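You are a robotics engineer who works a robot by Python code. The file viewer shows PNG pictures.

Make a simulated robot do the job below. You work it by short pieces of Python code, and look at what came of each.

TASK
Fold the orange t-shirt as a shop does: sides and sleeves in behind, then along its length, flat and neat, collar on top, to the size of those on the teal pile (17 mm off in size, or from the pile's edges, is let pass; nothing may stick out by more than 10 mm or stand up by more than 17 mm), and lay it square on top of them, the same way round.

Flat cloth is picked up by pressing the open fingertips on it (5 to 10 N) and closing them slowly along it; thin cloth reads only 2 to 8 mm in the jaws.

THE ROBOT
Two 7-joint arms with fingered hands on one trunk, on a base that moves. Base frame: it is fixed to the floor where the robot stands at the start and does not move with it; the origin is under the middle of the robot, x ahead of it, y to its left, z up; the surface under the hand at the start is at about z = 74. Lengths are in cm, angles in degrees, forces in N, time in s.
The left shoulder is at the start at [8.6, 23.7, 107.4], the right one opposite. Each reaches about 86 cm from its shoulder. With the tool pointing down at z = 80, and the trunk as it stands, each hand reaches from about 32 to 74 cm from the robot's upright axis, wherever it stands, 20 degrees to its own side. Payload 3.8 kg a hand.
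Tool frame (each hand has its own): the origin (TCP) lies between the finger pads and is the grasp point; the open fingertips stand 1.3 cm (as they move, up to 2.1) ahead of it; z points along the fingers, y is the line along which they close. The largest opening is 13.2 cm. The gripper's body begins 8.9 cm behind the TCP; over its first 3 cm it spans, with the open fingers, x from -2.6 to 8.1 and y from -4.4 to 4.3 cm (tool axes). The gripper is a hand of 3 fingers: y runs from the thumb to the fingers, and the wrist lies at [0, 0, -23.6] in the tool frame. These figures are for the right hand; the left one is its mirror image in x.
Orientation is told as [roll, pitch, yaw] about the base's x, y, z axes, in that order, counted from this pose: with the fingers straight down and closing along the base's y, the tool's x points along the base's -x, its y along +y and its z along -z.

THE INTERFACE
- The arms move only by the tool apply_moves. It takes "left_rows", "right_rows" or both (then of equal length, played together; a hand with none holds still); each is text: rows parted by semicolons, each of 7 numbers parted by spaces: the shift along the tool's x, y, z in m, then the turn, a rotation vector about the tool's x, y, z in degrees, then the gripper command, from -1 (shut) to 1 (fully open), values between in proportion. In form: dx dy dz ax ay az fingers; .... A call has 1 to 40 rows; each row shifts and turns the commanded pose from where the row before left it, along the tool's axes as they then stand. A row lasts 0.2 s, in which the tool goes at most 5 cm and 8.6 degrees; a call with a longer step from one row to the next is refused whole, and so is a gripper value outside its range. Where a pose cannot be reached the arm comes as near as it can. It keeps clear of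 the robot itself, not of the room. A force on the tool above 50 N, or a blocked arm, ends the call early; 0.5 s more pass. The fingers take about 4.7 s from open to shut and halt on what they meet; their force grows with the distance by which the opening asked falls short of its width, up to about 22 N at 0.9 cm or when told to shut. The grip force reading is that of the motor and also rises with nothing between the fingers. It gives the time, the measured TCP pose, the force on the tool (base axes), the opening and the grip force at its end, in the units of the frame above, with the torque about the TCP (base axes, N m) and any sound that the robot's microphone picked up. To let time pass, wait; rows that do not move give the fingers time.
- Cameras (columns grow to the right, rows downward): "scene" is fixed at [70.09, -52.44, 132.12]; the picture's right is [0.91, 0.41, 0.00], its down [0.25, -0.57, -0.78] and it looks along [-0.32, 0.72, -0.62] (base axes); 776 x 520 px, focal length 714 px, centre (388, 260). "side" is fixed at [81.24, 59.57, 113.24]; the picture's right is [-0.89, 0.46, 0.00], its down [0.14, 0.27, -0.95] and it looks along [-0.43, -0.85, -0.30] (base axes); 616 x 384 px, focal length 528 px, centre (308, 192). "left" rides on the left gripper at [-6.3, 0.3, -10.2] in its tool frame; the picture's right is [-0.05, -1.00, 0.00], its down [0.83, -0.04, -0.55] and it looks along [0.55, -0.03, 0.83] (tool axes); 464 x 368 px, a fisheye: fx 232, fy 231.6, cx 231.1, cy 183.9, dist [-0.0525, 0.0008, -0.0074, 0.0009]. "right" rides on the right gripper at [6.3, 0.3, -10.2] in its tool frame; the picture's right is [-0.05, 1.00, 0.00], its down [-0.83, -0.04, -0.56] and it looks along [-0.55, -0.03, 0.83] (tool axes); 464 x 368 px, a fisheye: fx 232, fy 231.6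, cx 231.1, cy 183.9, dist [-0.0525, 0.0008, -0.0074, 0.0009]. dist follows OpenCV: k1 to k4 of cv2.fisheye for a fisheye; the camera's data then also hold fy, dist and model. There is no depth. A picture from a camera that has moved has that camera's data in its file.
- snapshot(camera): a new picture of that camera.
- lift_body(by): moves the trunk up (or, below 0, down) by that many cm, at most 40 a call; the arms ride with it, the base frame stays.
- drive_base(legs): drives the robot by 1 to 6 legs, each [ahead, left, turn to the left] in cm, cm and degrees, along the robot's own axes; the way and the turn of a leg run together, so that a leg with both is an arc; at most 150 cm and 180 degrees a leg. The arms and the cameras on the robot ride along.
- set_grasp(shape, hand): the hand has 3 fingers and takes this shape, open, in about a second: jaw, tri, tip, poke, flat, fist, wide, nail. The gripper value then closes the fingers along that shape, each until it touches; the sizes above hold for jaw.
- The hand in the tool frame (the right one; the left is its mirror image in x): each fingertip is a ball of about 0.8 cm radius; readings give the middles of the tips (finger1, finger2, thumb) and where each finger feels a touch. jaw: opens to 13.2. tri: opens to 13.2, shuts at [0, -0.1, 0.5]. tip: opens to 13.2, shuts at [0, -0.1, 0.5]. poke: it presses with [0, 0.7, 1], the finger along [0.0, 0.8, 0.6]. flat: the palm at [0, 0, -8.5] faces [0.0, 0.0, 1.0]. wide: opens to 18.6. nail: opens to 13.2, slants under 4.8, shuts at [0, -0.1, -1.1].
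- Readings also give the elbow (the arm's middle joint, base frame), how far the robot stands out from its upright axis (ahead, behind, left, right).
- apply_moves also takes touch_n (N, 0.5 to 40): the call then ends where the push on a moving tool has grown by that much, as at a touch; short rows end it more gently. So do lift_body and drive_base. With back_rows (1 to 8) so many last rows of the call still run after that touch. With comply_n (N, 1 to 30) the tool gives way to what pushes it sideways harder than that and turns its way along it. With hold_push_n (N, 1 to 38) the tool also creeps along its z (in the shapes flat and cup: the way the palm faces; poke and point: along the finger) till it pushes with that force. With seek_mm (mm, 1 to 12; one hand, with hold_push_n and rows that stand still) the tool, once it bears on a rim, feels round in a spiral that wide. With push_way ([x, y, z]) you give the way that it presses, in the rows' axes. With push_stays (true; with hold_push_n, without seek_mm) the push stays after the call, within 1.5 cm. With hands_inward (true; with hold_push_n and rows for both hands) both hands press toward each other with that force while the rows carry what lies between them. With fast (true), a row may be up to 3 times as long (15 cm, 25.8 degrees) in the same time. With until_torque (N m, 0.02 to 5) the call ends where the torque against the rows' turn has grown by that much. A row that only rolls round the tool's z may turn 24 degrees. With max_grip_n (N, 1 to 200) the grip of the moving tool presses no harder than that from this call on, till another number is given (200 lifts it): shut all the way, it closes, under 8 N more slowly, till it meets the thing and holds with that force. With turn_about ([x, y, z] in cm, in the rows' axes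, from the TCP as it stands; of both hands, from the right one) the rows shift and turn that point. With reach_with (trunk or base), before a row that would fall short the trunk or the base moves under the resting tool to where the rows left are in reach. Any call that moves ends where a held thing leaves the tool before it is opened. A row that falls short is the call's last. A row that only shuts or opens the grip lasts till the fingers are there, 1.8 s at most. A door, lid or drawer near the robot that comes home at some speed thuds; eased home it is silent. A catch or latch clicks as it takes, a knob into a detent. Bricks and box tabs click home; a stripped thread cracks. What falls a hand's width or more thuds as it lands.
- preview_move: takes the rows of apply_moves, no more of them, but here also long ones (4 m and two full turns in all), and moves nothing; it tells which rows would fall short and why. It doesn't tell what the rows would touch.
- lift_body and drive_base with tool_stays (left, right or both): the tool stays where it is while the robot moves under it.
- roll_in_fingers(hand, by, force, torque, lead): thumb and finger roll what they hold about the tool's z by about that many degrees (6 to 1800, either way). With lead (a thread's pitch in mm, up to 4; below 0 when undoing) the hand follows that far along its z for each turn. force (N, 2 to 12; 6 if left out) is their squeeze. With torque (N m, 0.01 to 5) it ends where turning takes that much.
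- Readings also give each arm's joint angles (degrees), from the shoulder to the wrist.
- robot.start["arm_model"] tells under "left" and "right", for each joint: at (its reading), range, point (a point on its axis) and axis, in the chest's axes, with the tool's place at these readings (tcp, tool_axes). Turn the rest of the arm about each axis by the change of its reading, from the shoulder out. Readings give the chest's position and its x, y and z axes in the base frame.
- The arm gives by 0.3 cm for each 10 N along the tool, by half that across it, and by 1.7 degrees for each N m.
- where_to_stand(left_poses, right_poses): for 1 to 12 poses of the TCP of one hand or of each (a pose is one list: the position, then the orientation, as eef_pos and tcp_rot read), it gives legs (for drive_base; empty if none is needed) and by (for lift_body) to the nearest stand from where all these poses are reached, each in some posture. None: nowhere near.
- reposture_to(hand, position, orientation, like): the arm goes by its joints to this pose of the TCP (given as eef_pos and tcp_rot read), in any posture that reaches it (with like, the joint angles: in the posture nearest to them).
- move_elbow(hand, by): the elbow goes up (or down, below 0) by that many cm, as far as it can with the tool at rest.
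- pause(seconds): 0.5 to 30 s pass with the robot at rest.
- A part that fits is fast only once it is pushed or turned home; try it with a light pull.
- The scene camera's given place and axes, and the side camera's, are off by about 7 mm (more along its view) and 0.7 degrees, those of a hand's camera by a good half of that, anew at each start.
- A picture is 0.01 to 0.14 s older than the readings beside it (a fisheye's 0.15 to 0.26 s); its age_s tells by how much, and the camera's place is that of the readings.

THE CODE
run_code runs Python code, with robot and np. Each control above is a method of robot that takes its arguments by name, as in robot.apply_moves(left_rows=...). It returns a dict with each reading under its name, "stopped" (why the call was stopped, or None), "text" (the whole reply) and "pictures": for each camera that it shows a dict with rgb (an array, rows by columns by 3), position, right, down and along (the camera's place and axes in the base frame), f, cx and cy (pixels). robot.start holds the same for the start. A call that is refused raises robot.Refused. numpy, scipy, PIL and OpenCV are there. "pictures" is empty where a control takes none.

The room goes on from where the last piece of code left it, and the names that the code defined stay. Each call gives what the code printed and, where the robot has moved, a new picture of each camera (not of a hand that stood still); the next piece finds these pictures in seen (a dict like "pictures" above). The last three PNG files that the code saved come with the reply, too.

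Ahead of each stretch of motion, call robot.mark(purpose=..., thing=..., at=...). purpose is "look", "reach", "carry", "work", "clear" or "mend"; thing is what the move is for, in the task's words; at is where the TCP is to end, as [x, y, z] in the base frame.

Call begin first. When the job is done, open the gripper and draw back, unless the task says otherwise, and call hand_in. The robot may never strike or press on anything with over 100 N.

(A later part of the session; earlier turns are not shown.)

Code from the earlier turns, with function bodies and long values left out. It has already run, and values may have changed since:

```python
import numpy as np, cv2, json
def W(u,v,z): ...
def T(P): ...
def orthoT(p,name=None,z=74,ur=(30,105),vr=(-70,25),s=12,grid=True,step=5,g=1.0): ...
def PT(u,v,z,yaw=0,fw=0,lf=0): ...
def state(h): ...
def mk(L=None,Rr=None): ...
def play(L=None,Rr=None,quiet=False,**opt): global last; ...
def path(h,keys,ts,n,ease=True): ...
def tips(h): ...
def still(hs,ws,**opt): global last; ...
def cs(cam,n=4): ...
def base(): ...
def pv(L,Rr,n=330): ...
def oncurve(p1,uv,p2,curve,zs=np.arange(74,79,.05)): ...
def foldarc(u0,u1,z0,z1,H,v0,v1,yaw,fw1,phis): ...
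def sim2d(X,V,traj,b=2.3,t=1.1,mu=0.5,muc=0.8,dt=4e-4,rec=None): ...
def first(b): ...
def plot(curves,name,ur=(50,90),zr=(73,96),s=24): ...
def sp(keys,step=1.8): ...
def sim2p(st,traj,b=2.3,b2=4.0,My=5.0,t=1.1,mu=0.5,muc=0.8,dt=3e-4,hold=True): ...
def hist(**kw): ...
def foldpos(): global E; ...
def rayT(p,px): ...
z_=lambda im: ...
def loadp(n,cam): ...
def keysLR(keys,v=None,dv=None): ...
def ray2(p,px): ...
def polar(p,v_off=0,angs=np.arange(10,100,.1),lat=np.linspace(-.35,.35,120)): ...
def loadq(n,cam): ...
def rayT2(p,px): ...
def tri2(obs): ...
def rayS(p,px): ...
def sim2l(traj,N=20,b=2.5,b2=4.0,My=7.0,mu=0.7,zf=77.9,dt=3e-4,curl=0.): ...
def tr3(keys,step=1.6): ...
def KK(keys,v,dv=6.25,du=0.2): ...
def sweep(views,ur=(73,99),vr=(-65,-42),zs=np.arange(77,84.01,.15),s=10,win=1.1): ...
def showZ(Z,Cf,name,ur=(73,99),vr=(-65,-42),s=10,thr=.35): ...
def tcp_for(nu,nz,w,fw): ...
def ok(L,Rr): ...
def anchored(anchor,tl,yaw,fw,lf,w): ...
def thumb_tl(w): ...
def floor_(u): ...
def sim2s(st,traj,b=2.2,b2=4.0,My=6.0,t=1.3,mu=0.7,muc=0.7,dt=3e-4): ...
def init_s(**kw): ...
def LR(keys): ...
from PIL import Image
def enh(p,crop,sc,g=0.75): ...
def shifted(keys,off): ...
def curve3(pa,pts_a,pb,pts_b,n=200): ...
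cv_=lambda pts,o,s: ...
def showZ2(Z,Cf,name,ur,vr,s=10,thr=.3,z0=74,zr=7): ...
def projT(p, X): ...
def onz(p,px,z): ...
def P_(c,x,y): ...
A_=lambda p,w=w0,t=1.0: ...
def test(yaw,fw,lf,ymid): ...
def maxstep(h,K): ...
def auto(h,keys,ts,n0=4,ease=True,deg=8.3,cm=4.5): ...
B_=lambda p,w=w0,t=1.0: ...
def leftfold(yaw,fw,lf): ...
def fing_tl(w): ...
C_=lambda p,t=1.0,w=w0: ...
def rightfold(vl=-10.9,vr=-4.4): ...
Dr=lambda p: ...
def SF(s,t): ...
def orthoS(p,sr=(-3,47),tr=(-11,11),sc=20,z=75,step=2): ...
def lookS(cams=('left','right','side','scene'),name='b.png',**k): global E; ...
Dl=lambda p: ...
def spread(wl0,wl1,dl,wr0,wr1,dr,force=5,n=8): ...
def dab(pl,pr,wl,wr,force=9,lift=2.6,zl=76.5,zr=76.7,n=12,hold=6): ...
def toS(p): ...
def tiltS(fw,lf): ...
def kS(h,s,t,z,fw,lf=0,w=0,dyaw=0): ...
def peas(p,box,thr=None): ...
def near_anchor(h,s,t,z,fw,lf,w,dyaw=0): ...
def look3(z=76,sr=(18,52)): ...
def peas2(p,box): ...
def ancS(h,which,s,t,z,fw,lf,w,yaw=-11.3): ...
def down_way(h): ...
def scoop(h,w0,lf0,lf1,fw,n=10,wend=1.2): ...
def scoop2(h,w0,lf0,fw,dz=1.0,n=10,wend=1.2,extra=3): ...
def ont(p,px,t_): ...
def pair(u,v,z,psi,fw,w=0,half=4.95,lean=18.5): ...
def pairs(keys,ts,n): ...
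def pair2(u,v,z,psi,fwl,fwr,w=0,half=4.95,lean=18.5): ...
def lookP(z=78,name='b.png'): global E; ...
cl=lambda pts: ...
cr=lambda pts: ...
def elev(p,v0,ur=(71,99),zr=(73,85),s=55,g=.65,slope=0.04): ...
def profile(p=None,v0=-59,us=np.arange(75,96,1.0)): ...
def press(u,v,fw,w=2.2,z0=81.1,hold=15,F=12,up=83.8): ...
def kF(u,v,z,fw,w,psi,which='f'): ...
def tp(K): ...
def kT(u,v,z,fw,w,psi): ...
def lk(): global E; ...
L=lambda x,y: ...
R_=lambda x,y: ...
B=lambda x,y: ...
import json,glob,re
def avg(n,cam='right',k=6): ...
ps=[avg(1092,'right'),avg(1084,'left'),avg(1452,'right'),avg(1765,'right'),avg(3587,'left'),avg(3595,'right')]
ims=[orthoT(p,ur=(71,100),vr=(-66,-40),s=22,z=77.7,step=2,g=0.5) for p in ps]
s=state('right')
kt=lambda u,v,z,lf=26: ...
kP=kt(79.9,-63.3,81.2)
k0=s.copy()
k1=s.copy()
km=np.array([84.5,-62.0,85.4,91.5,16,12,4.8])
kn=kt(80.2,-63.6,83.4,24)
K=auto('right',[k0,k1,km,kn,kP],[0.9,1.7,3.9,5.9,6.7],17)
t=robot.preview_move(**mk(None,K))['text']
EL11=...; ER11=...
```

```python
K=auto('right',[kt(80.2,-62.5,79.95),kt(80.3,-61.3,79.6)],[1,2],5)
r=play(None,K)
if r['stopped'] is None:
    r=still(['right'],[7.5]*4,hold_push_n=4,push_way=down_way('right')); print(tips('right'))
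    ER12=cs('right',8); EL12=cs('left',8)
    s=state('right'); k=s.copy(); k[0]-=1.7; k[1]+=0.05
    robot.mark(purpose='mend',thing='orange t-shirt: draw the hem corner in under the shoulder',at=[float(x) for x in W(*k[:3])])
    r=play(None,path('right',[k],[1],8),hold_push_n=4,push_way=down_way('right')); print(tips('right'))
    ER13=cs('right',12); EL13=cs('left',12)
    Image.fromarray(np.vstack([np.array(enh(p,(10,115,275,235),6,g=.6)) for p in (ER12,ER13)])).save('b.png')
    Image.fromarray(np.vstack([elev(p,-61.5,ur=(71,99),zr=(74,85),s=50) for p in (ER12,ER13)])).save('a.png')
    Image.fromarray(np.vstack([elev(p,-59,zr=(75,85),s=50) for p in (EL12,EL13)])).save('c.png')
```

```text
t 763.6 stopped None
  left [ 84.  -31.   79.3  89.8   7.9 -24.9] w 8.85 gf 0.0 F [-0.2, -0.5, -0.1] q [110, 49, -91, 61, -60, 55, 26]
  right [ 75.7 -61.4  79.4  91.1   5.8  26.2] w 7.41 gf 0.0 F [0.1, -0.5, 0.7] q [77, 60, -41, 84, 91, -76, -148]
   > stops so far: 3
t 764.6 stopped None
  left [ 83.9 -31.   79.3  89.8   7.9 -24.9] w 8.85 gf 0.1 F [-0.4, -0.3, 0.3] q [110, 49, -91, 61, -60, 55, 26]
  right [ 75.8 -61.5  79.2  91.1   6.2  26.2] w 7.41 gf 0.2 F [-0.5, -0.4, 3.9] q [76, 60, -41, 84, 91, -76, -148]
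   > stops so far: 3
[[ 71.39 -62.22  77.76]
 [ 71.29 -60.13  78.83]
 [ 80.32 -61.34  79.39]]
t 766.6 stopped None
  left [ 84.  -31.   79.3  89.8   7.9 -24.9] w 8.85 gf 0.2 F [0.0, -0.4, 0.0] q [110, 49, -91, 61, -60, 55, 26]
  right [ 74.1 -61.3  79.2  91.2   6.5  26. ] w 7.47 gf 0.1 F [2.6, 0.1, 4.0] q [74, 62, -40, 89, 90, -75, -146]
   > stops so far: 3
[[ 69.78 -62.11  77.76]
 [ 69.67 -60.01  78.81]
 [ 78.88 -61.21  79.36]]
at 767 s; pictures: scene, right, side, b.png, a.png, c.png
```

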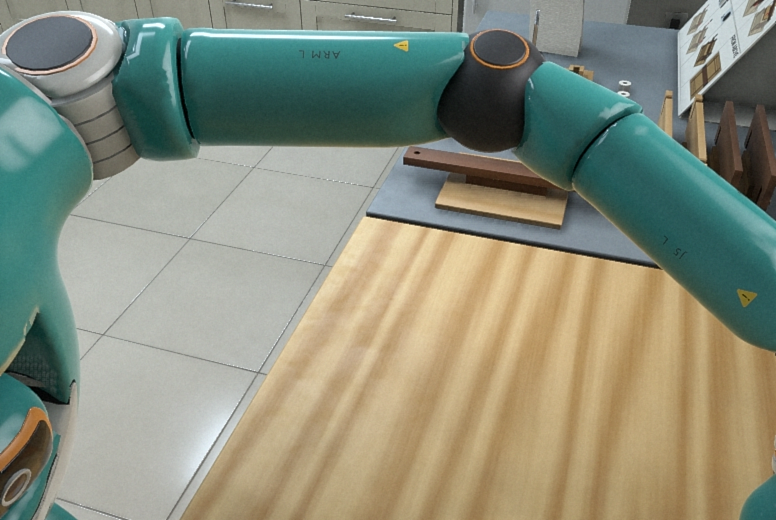

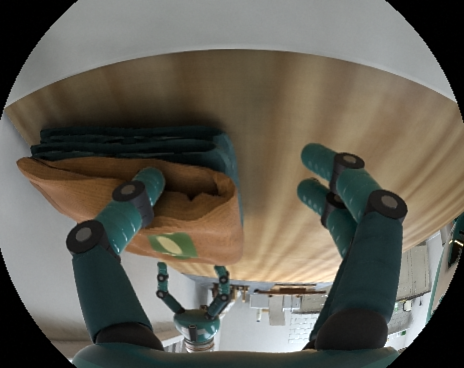

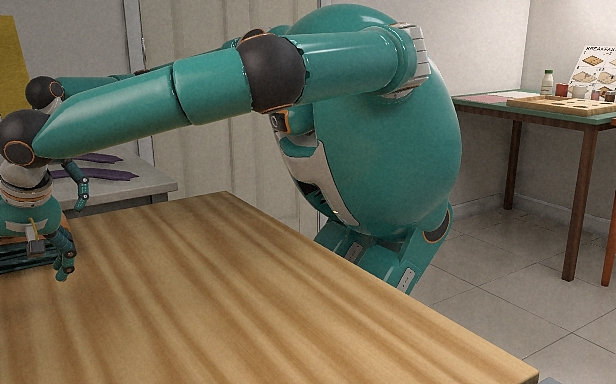

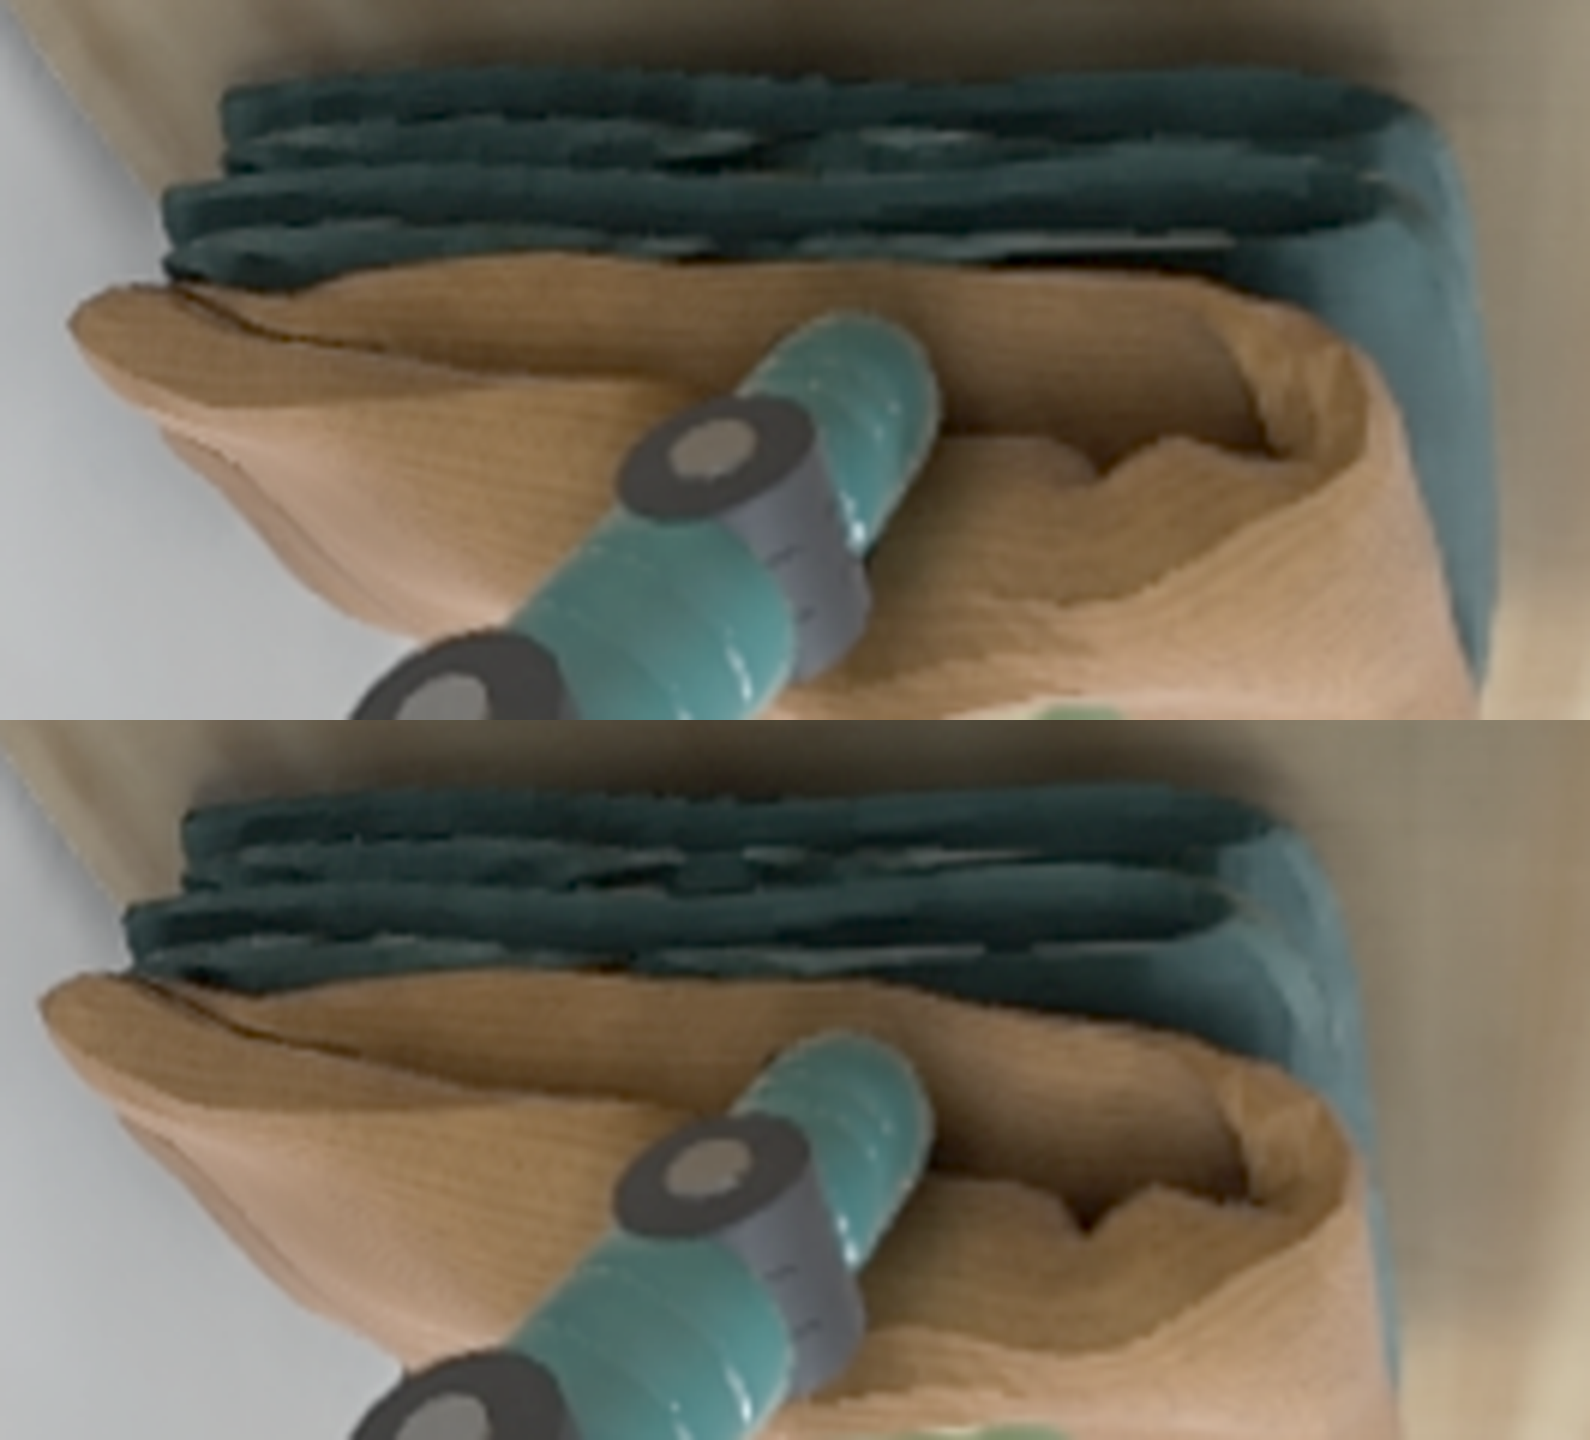

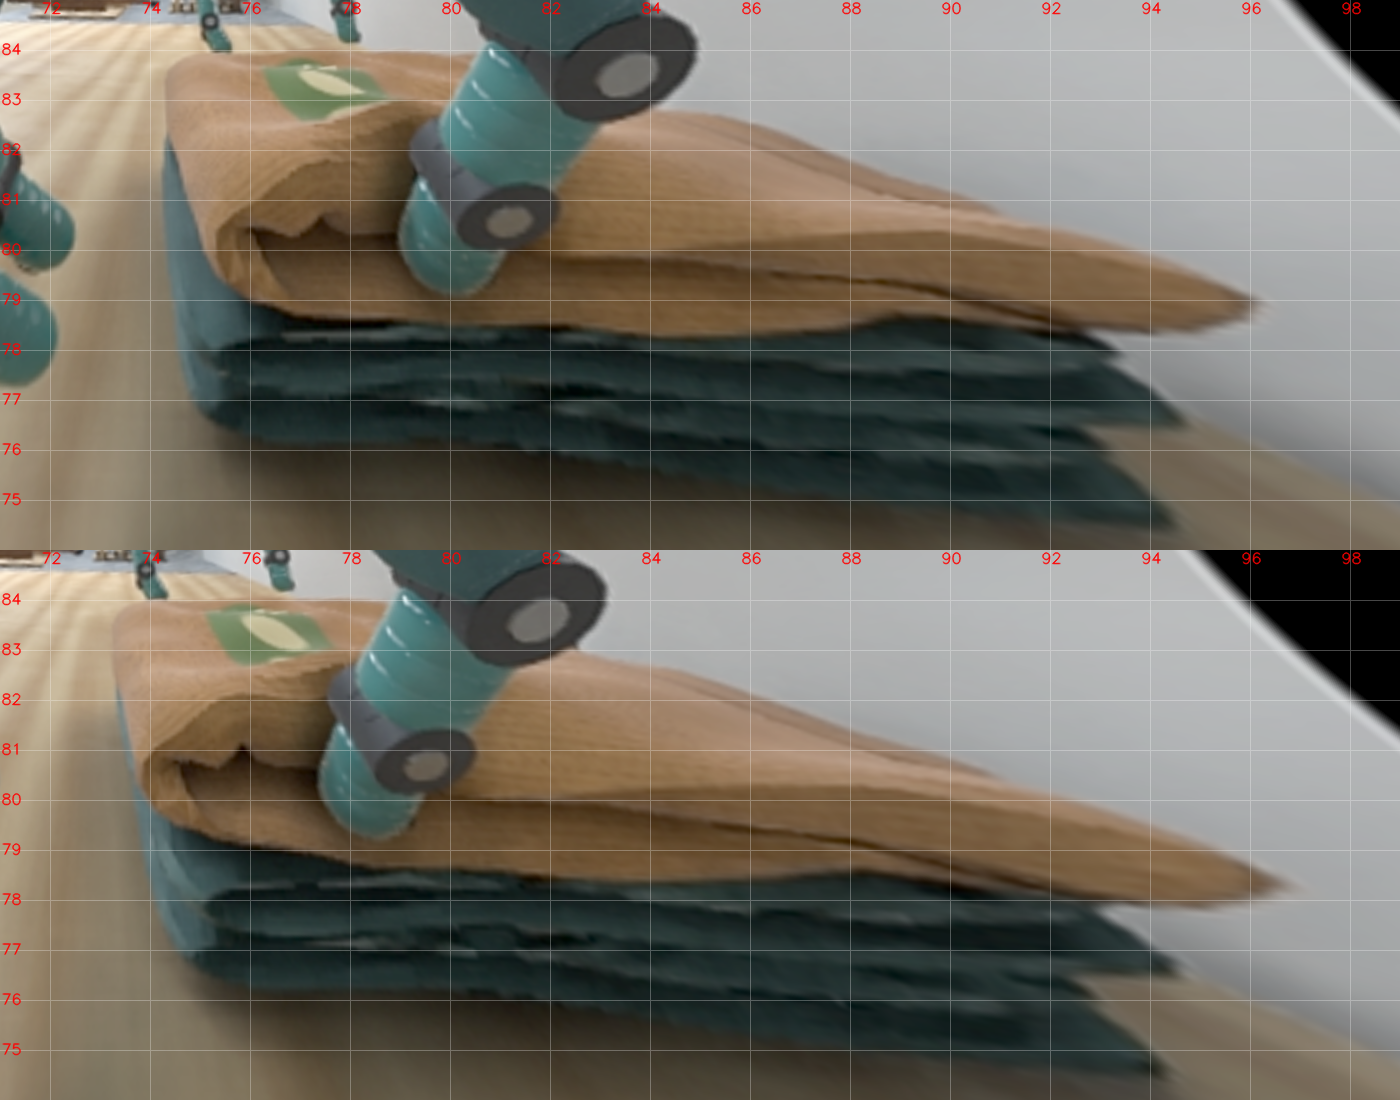

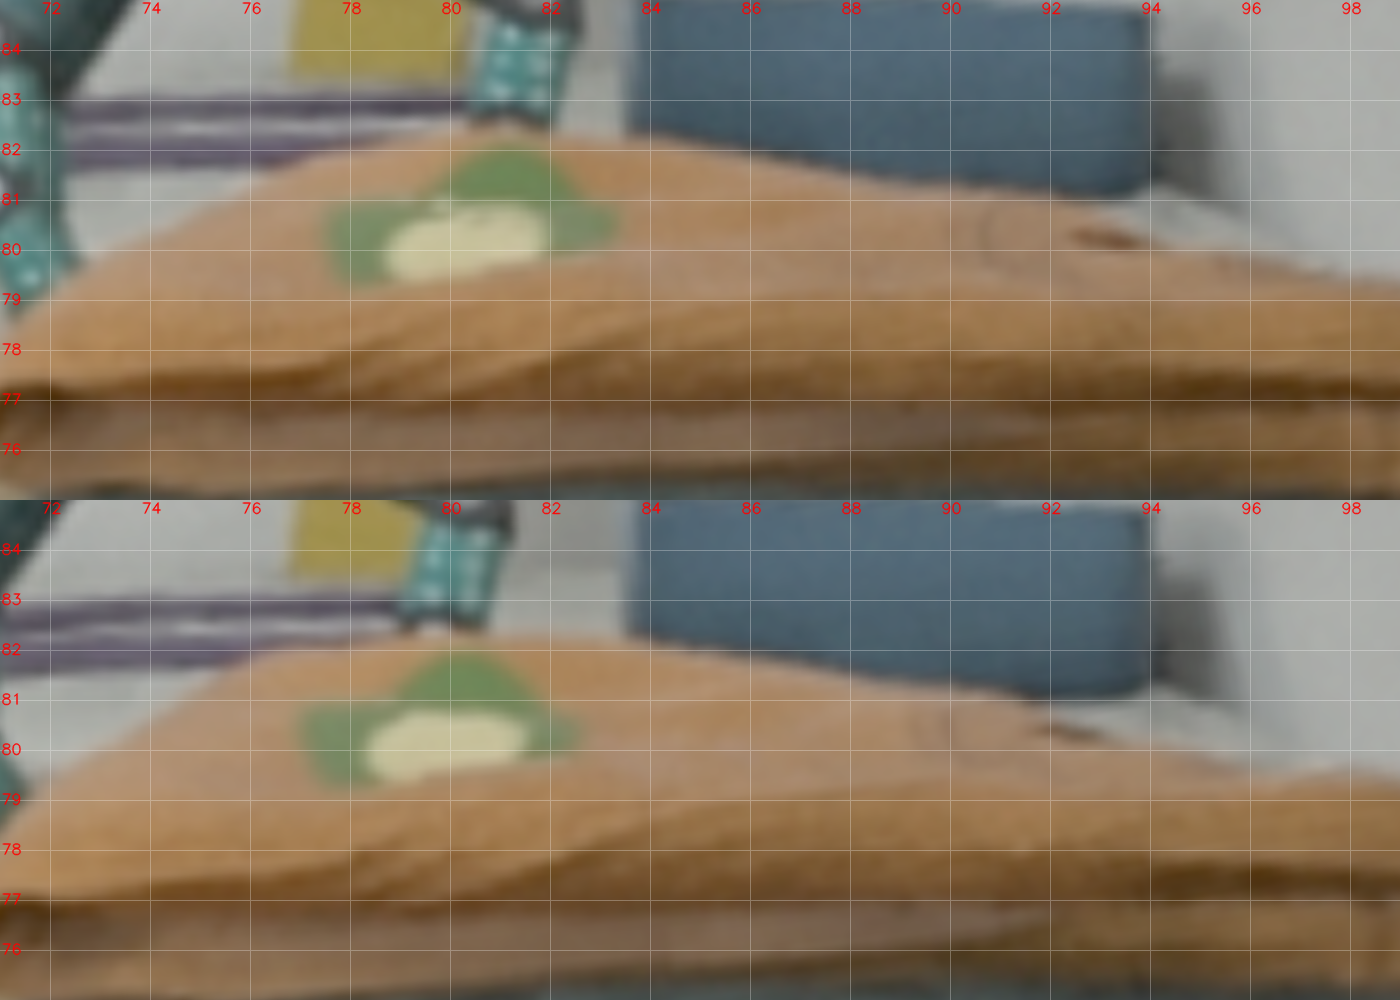

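```python
sL=state('left'); print(sL)
for fw,lf in [(28,-10),(28,-20),(33,-15),(35,-25),(30,-30)]:
    kA=anchored([92.2,-61.3,79.7],fing_tl(2.2),90,fw,lf,2.2)
    km=np.array([86.5,-42,88.5,90,(8+fw)/2+3,(lf-25)/2,5])
    K=np.array([km,kA]); t=robot.preview_move(**mk(K,None))['text']
    p,R=PT(*kA[:6])
    print(fw,lf,np.round(kA,1),t[:160].replace('\n',' | '))
```

```text
[ 83.95 -31.03  79.32  89.77   7.86 -24.92   9.  ]
28 -10 [ 93.6 -61.1  81.   90.   28.  -10.    2.2] left hand would fall short: row 2 (row 2: the arm is stretched; short by 10.6 cm and 5.0 degrees; no clear posture reaches the last pose from here; it does with
28 -20 [ 93.6 -61.   80.9  90.   28.  -20.    2.2] left hand would fall short: row 2 (row 2: the arm is stretched; short by 8.7 cm and 2.0 degrees; no clear posture reaches the last pose from here; it does with 
33 -15 [ 93.5 -61.   81.1  90.   33.  -15.    2.2] left hand would fall short: row 2 (row 2: the arm is stretched; short by 7.5 cm and 3.0 degrees; no clear posture reaches the last pose from here; it does with 
35 -25 [ 93.5 -60.9  81.1  90.   35.  -25.    2.2] left hand would fall short: row 2 (row 2: the arm is stretched; short by 4.9 cm and 2.0 degrees; the last pose is in reach with the trunk moved by -15.0 cm; wit
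30 -30 [ 93.6 -60.8  80.9  90.   30.  -30.    2.2] left hand would fall short: row 2 (row 2: the arm is stretched; short by 6.2 cm and 3.0 degrees; the last pose is in reach with the trunk moved by -20.0 cm; wit
at 767 s; pictures: scene, side
```

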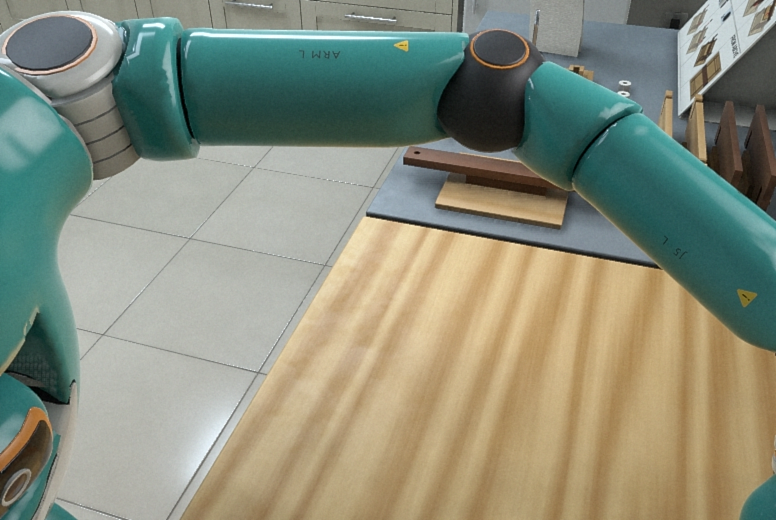

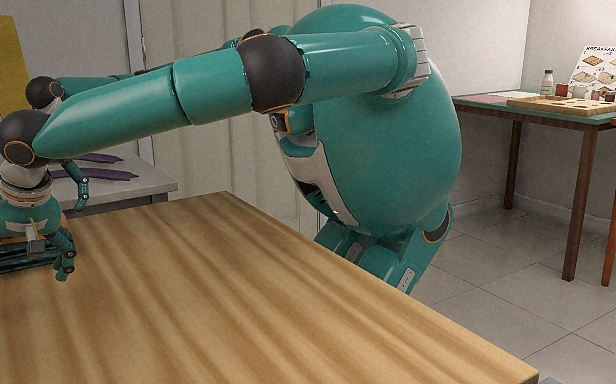

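```python
EL13=cs('left',16)
Image.fromarray(np.vstack([elev(p,-45,zr=(74,85),s=50) for p in (EL11,EL13)])).save('a.png')
Image.fromarray(np.hstack([orthoT(p,ur=(70,100),vr=(-68,-38),s=26,z=79,step=2,g=0.7) for p in (ER11,ER13)])).save('c.png')
```

```text
at 767 s; pictures: a.png, c.png
```

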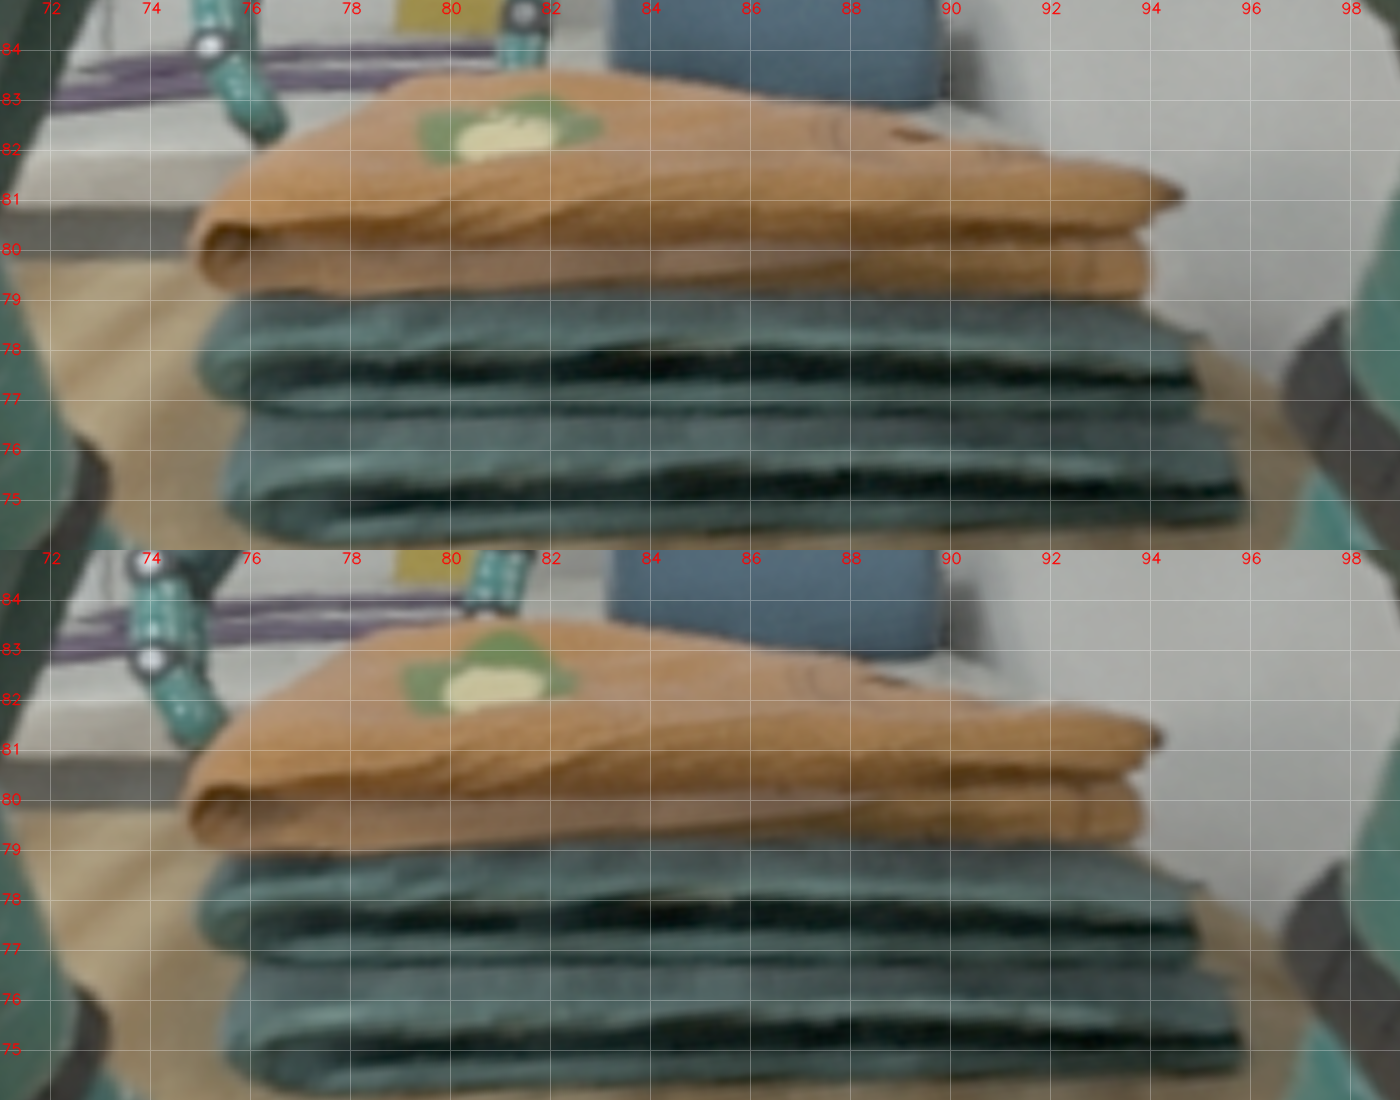

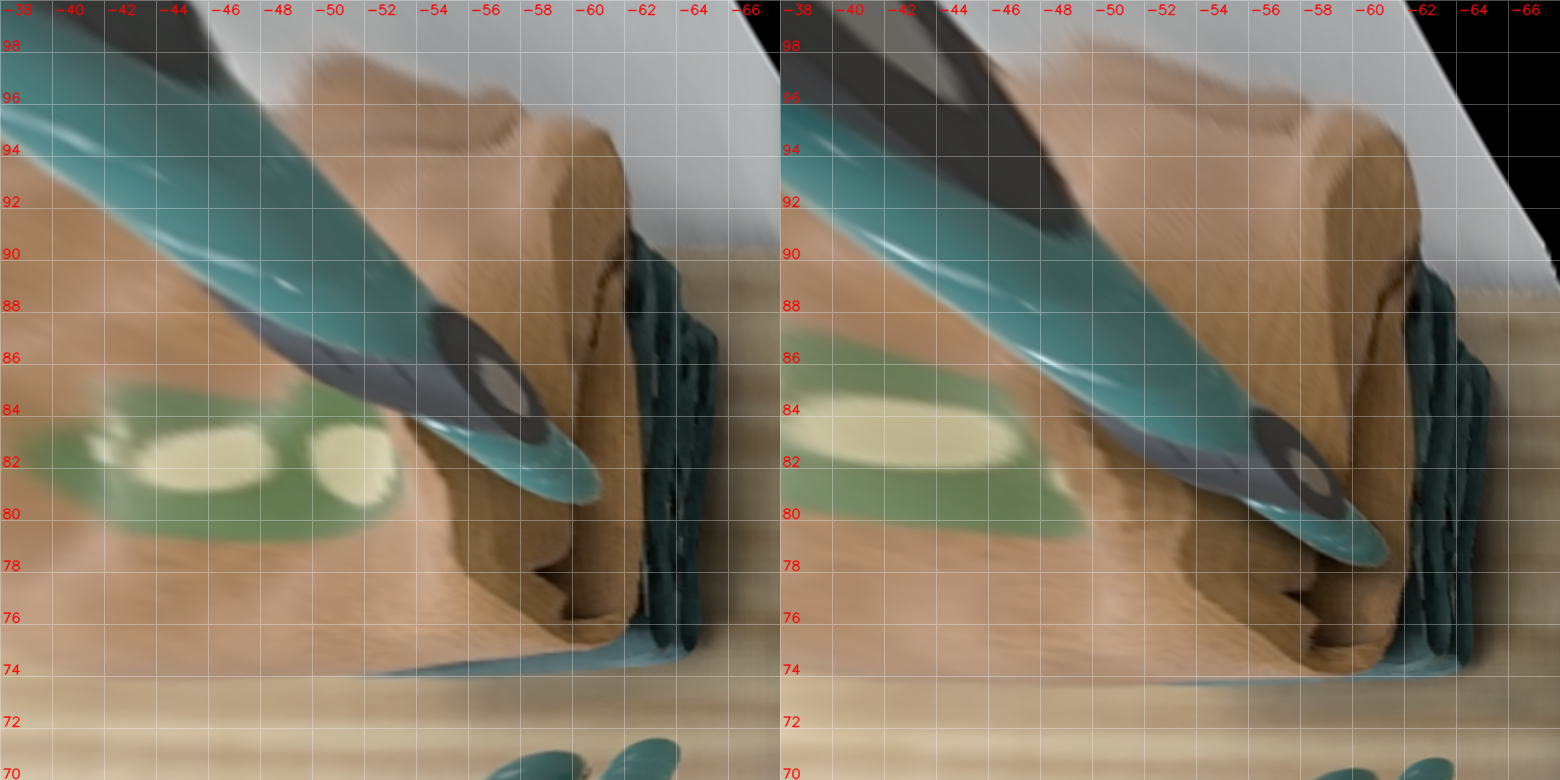

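```python
s=state('right')
k0=s.copy(); k0[2]+=0.55; k0[1]-=0.35
k1=s.copy(); k1[2]+=1.5; k1[1]-=1.7
k2=s.copy(); k2[2]+=4.6; k2[1]-=1.9; k2[5]=22; k2[0]+=1.0
km=np.array([82.5,-61.8,86.3,91,14,10,4.8])
ke=kF(88.3,-60.0,83.8,24,2.2,0)
K=auto('right',[k0,k1,k2,km,ke],[0.8,1.7,3.0,4.9,6.8],16); tp(K)
t=robot.preview_move(**mk(None,K))['text']; print(t[:100])
if 'every row' in t:
    robot.mark(purpose='reach',thing='orange t-shirt: right shoulder',at=[float(x) for x in W(*ke[:3])])
    r=play(None,K); lk(); ER14=cs('right',12)
    Image.fromarray(np.hstack([orthoT(ER14,ur=(70,100),vr=(-68,-38),s=26,z=z,step=2,g=0.7) for z in (79,80.5)])).save('c.png')
```

```text
[ 74.1 -61.4  79.3  91.2   6.5  26.    7.5] [ 69.7 -61.1  78.3] [ 78.7 -61.2  79.5]
[ 74.1 -61.5  79.5  91.2   6.5  26.    7.5] [ 69.7 -61.2  78.5] [ 78.7 -61.3  79.7]
[ 74.1 -61.8  79.8  91.2   6.5  26.    7.5] [ 69.7 -61.5  78.9] [ 78.7 -61.6  80. ]
[ 74.1 -62.7  80.3  91.2   6.5  26.    7.5] [ 69.7 -62.4  79.4] [ 78.7 -62.5  80.5]
[ 74.2 -63.1  81.1  91.2   6.5  25.9   7.5] [ 69.7 -62.9  80.1] [ 78.8 -63.   81.3]
[ 74.5 -63.2  82.3  91.2   6.5  24.5   7.5] [ 70.1 -63.   81.4] [ 79.1 -63.1  82.5]
[ 75.  -63.2  83.6  91.2   6.5  22.4   7.5] [ 70.6 -63.   82.7] [ 79.6 -63.1  83.8]
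[ 76.  -63.1  84.5  91.2   7.   20.    7.3] [ 71.7 -63.   83.5] [ 80.5 -63.   84.8]
[ 78.  -62.8  85.4  91.1   8.9  16.7   6.6] [ 74.1 -62.6  84.3] [ 82.1 -62.7  85.7]
[ 80.4 -62.3  86.1  91.1  11.5  13.1   5.6] [ 77.  -62.1  84.9] [ 84.  -62.2  86.4]
[ 82.6 -61.8  86.3  91.   14.1   9.9   4.8] [ 79.6 -61.7  85.1] [ 85.8 -61.7  86.7]
[ 84.5 -61.3  86.2  90.8  16.5   7.1   4.1] [ 82.  -61.3  85. ] [ 87.4 -61.3  86.7]
[ 86.5 -60.9  86.   90.6  19.1   4.4   3.4] [ 84.3 -60.8  84.7] [ 89.  -60.8  86.5]
[ 88.2 -60.4  85.6  90.3  21.6   2.    2.8] [ 86.4 -60.4  84.3] [ 90.4 -60.4  86. ]
[ 89.3 -60.1  85.2  90.1  23.3   0.6   2.4] [ 87.7 -60.1  84. ] [ 91.3 -60.1  85.6]
[ 89.8 -60.   85.   90.   24.    0.    2.2] [ 88.3 -60.   83.8] [ 91.7 -60.   85.4]
every row is in reach
right fingertips at the last pose, as now bent (base frame): [[92.1, -51.3, 82
t 770.3 stopped None
  left [ 84.  -31.   79.3  89.8   7.9 -24.9] w 8.85 gf 0.1 F [-0.5, -0.4, 0.3] q [110, 49, -91, 61, -60, 55, 26]
  right [ 89.7 -60.   84.6  89.8  23.6  -0.1] w 2.31 gf 0.0 F [0.1, -0.7, -0.4] q [99, 44, -54, 63, 62, -78, -142]
   > stops so far: 3
at 770 s; pictures: scene, right, side, a.png, b.png, c.png
```

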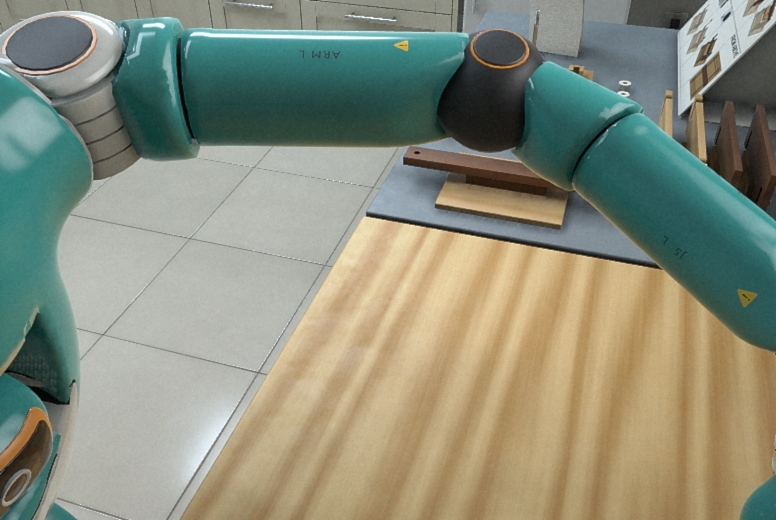

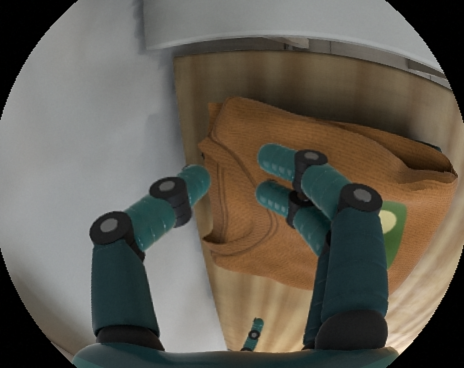

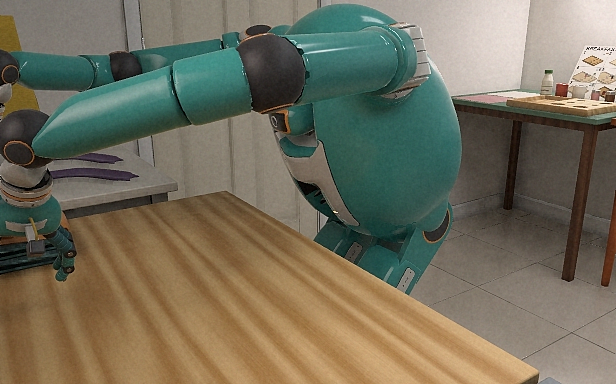

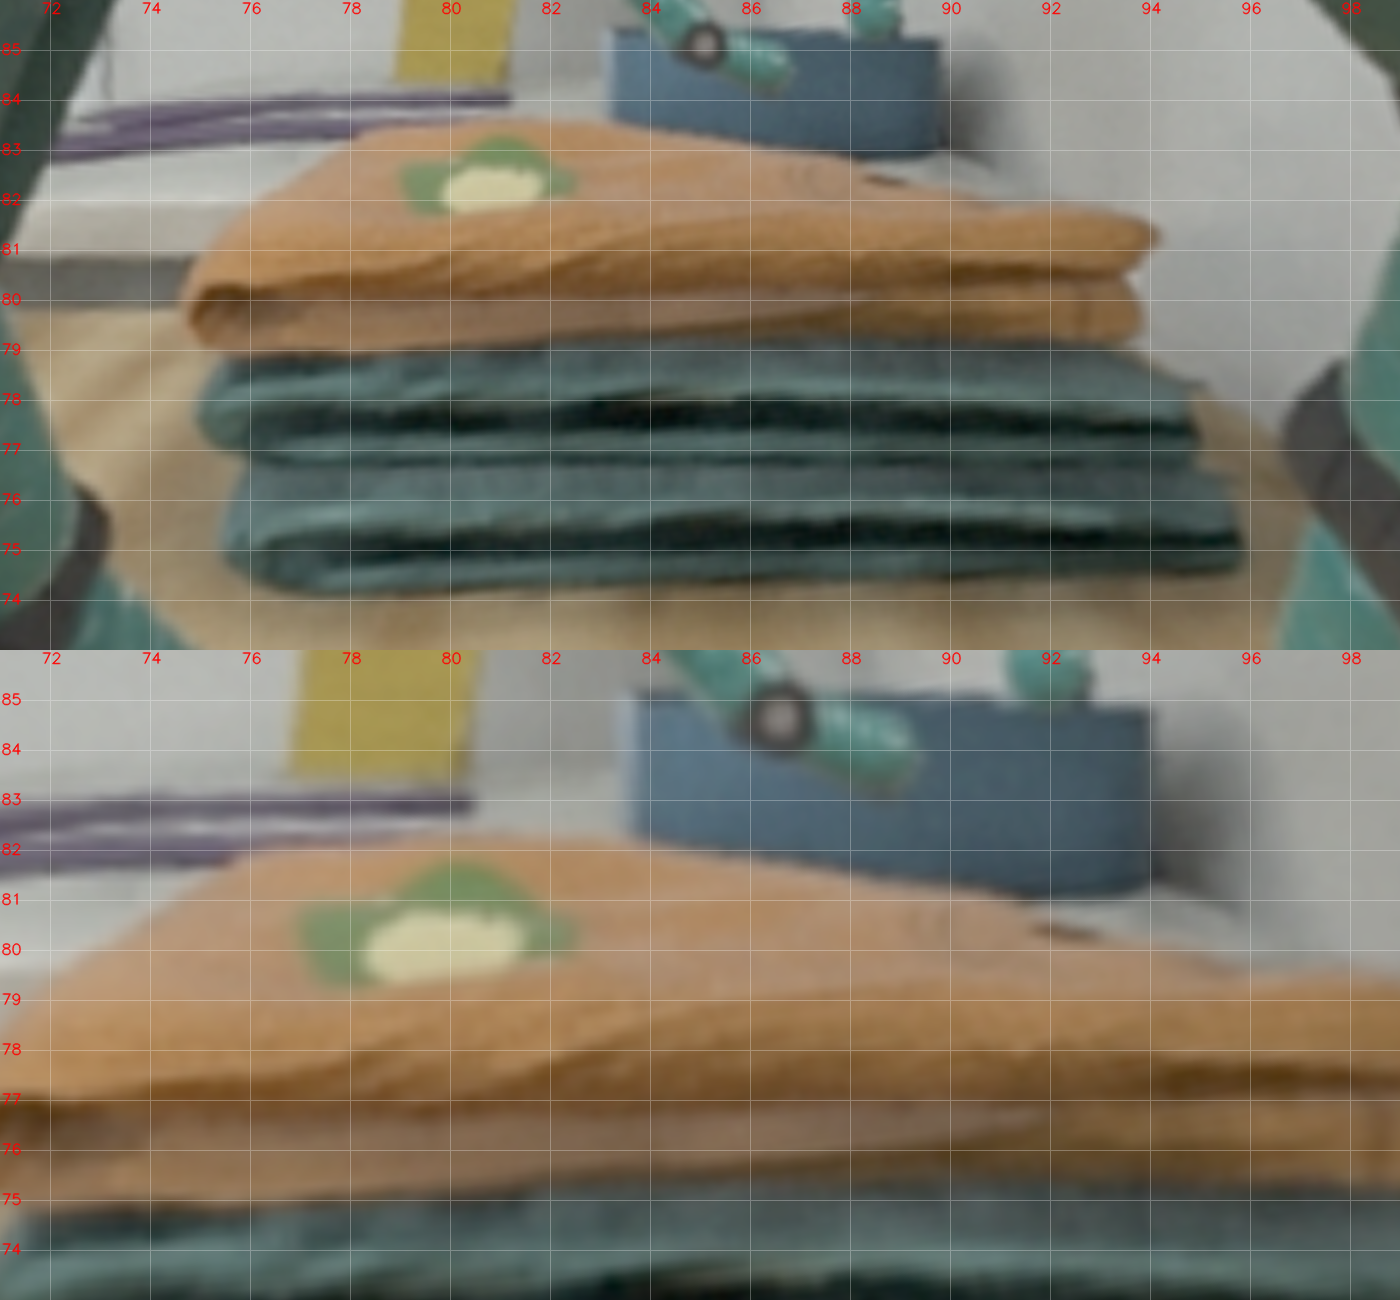

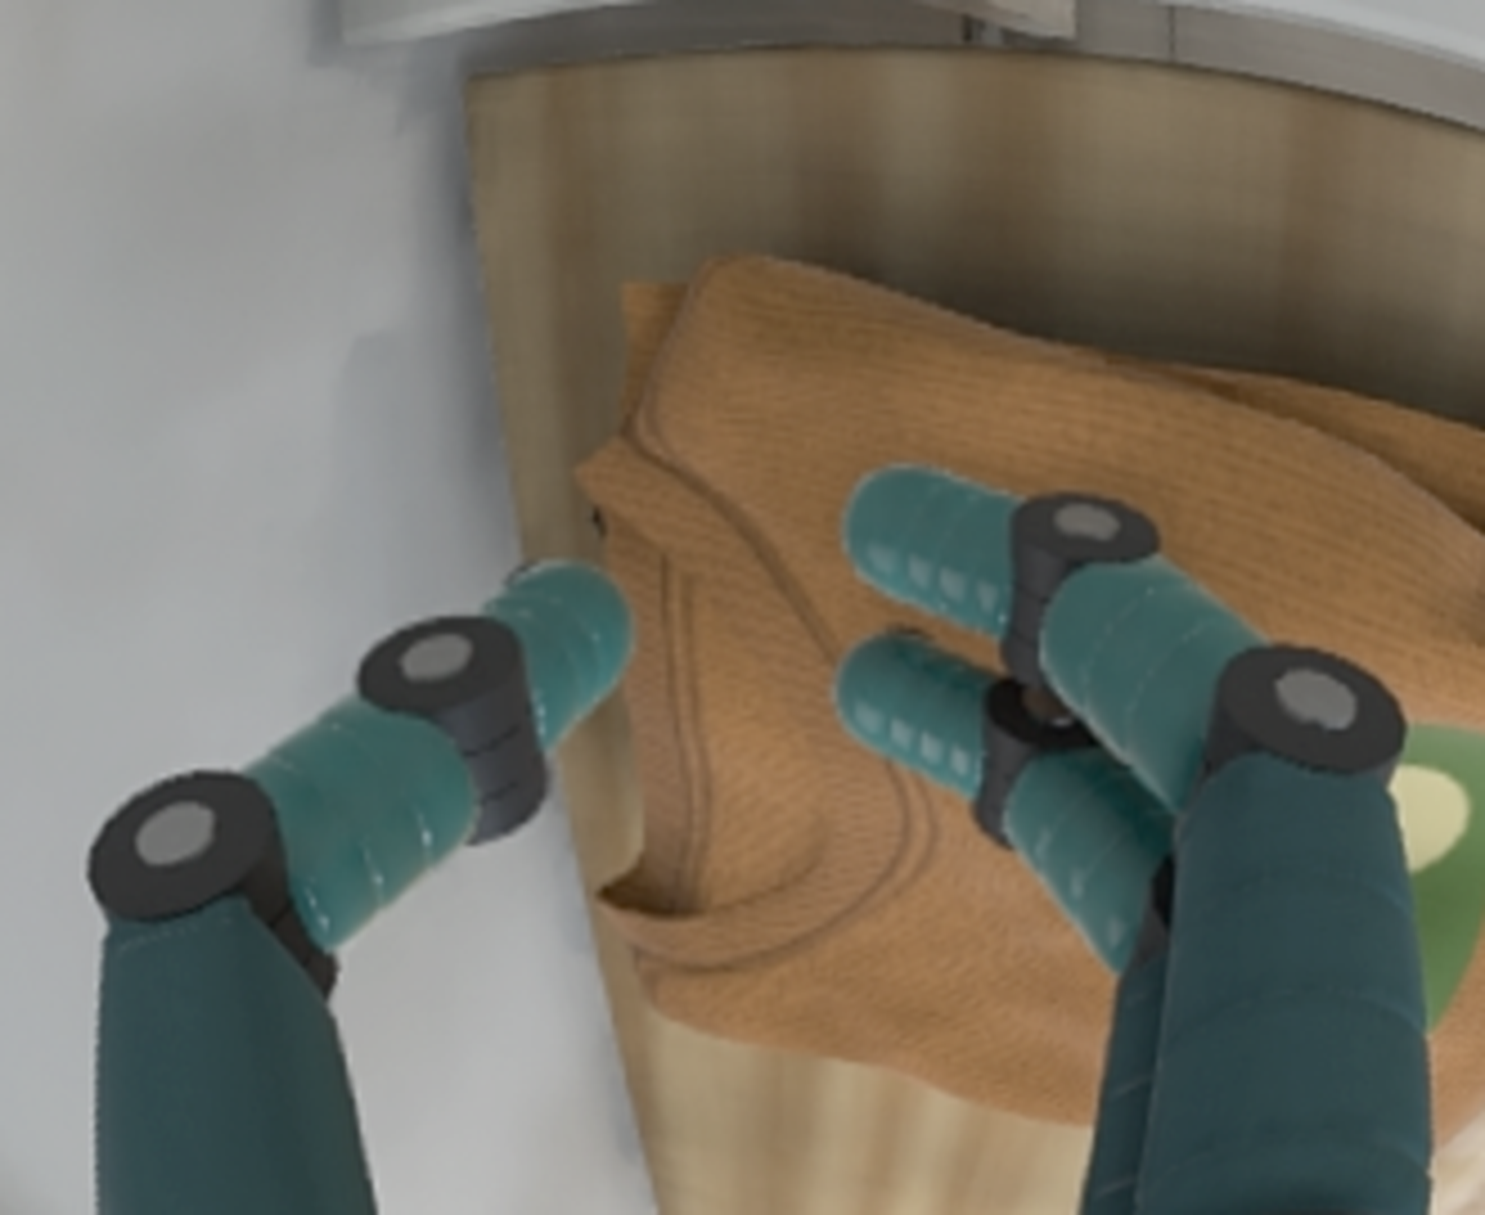

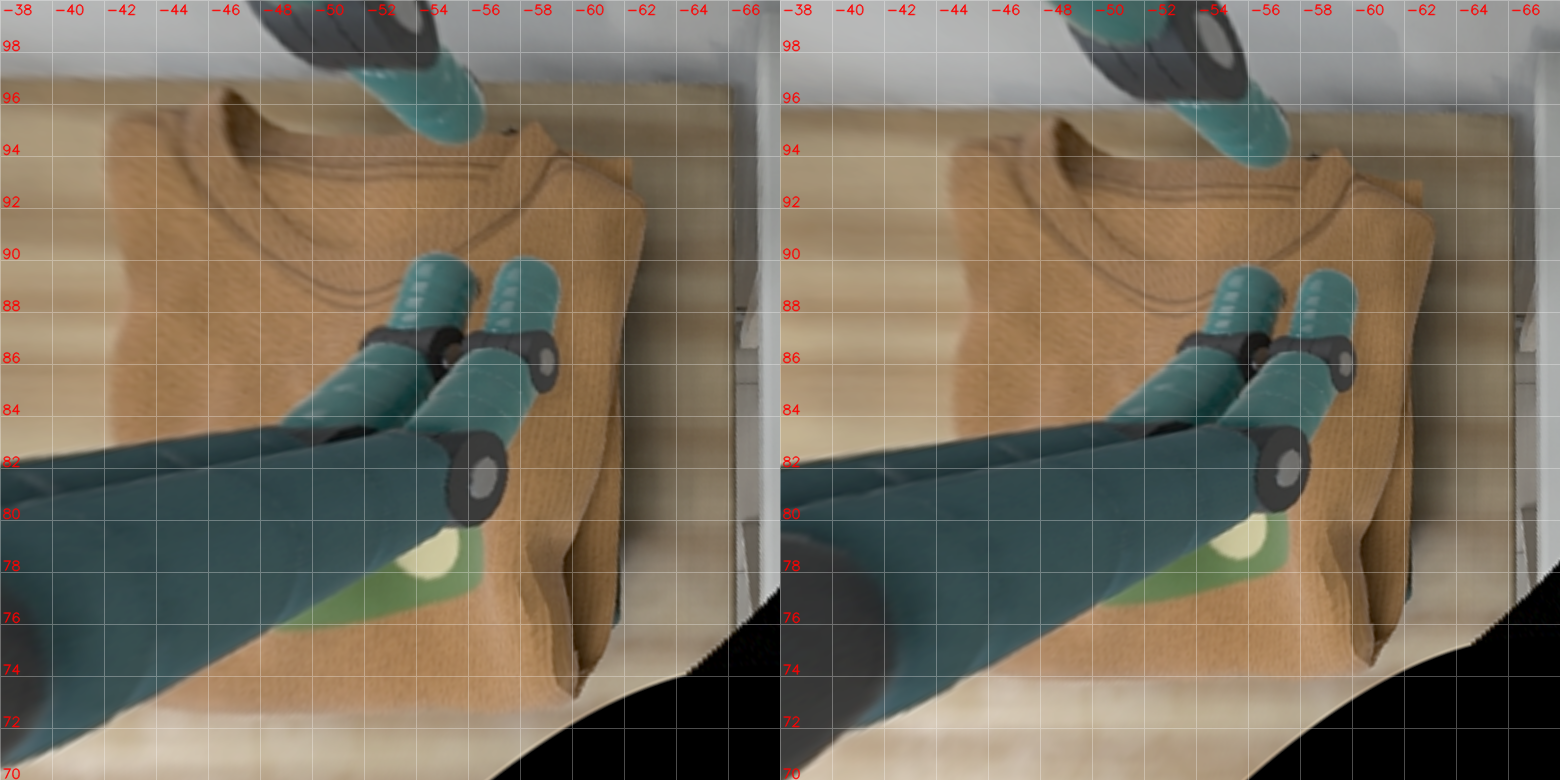

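```python
kA=kF(88.7,-60.2,80.0,26,2.2,0)
K=auto('right',[kA],[1],6)
robot.mark(purpose='work',thing='orange t-shirt: stroke the right shoulder forward over the hem corner',at=[float(x) for x in W(92.2,-59.1,80.8)])
r=play(None,K)
if r['stopped'] is None:
    r=still(['right'],[2.2]*4,hold_push_n=2.5,push_way=down_way('right')); print(tips('right'))
    ER15=cs('right',8)
    s=state('right'); k=s.copy(); k[0]+=2.0; k[1]+=1.0
    r=play(None,path('right',[k],[1],9),hold_push_n=2.0,push_way=down_way('right')); print(tips('right'))
    ER16=cs('right',10); EL16=cs('left',10)
    Image.fromarray(np.hstack([orthoT(p,ur=(80,100),vr=(-66,-42),s=32,z=79.0,step=2,g=0.6) for p in (ER15,ER16)])).save('c.png')
    Image.fromarray(np.array(enh(ER16,(150,70,330,220),7,g=.6))).save('b.png')
    Image.fromarray(np.vstack([elev(EL16,-45,zr=(73,86),s=50),elev(EL16,-59,zr=(73,86),s=50)])).save('a.png')
```

```text
t 771.8 stopped None
  left [ 84.  -31.   79.3  89.8   7.9 -24.9] w 8.85 gf 0.1 F [-0.3, -0.3, 0.1] q [110, 49, -91, 61, -60, 55, 26]
  right [ 90.2 -60.2  81.3  90.2  25.6  -0.1] w 2.31 gf 0.0 F [-0.3, -0.6, 0.6] q [96, 44, -55, 63, 59, -74, -142]
   > stops so far: 3
t 772.8 stopped None
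  left [ 84.  -31.   79.3  89.8   7.9 -24.9] w 8.85 gf 0.1 F [-0.3, -0.2, 0.2] q [110, 49, -91, 61, -60, 55, 26]
  right [ 90.1 -60.2  81.1  90.2  25.6  -0.1] w 2.19 gf 0.1 F [-0.3, -0.7, 1.6] q [95, 44, -55, 63, 58, -74, -142]
   > stops so far: 3
[[ 88.7  -61.38  79.73]
 [ 88.62 -58.93  79.83]
 [ 92.09 -60.17  81.61]]
t 775.0 stopped None
  left [ 84.  -31.   79.3  89.8   7.9 -24.9] w 8.85 gf 0.2 F [-0.1, -0.2, 0.6] q [110, 49, -91, 61, -60, 55, 26]
  right [ 92.2 -59.2  81.   90.2  25.5  -0.1] w 2.13 gf 0.1 F [-1.1, -1.4, 1.2] q [98, 39, -55, 53, 59, -72, -146]
   > stops so far: 3
[[ 90.72 -60.37  79.58]
 [ 90.67 -57.94  79.71]
 [ 94.14 -59.19  81.48]]
at 775 s; pictures: scene, right, side, c.png, b.png, a.png
```

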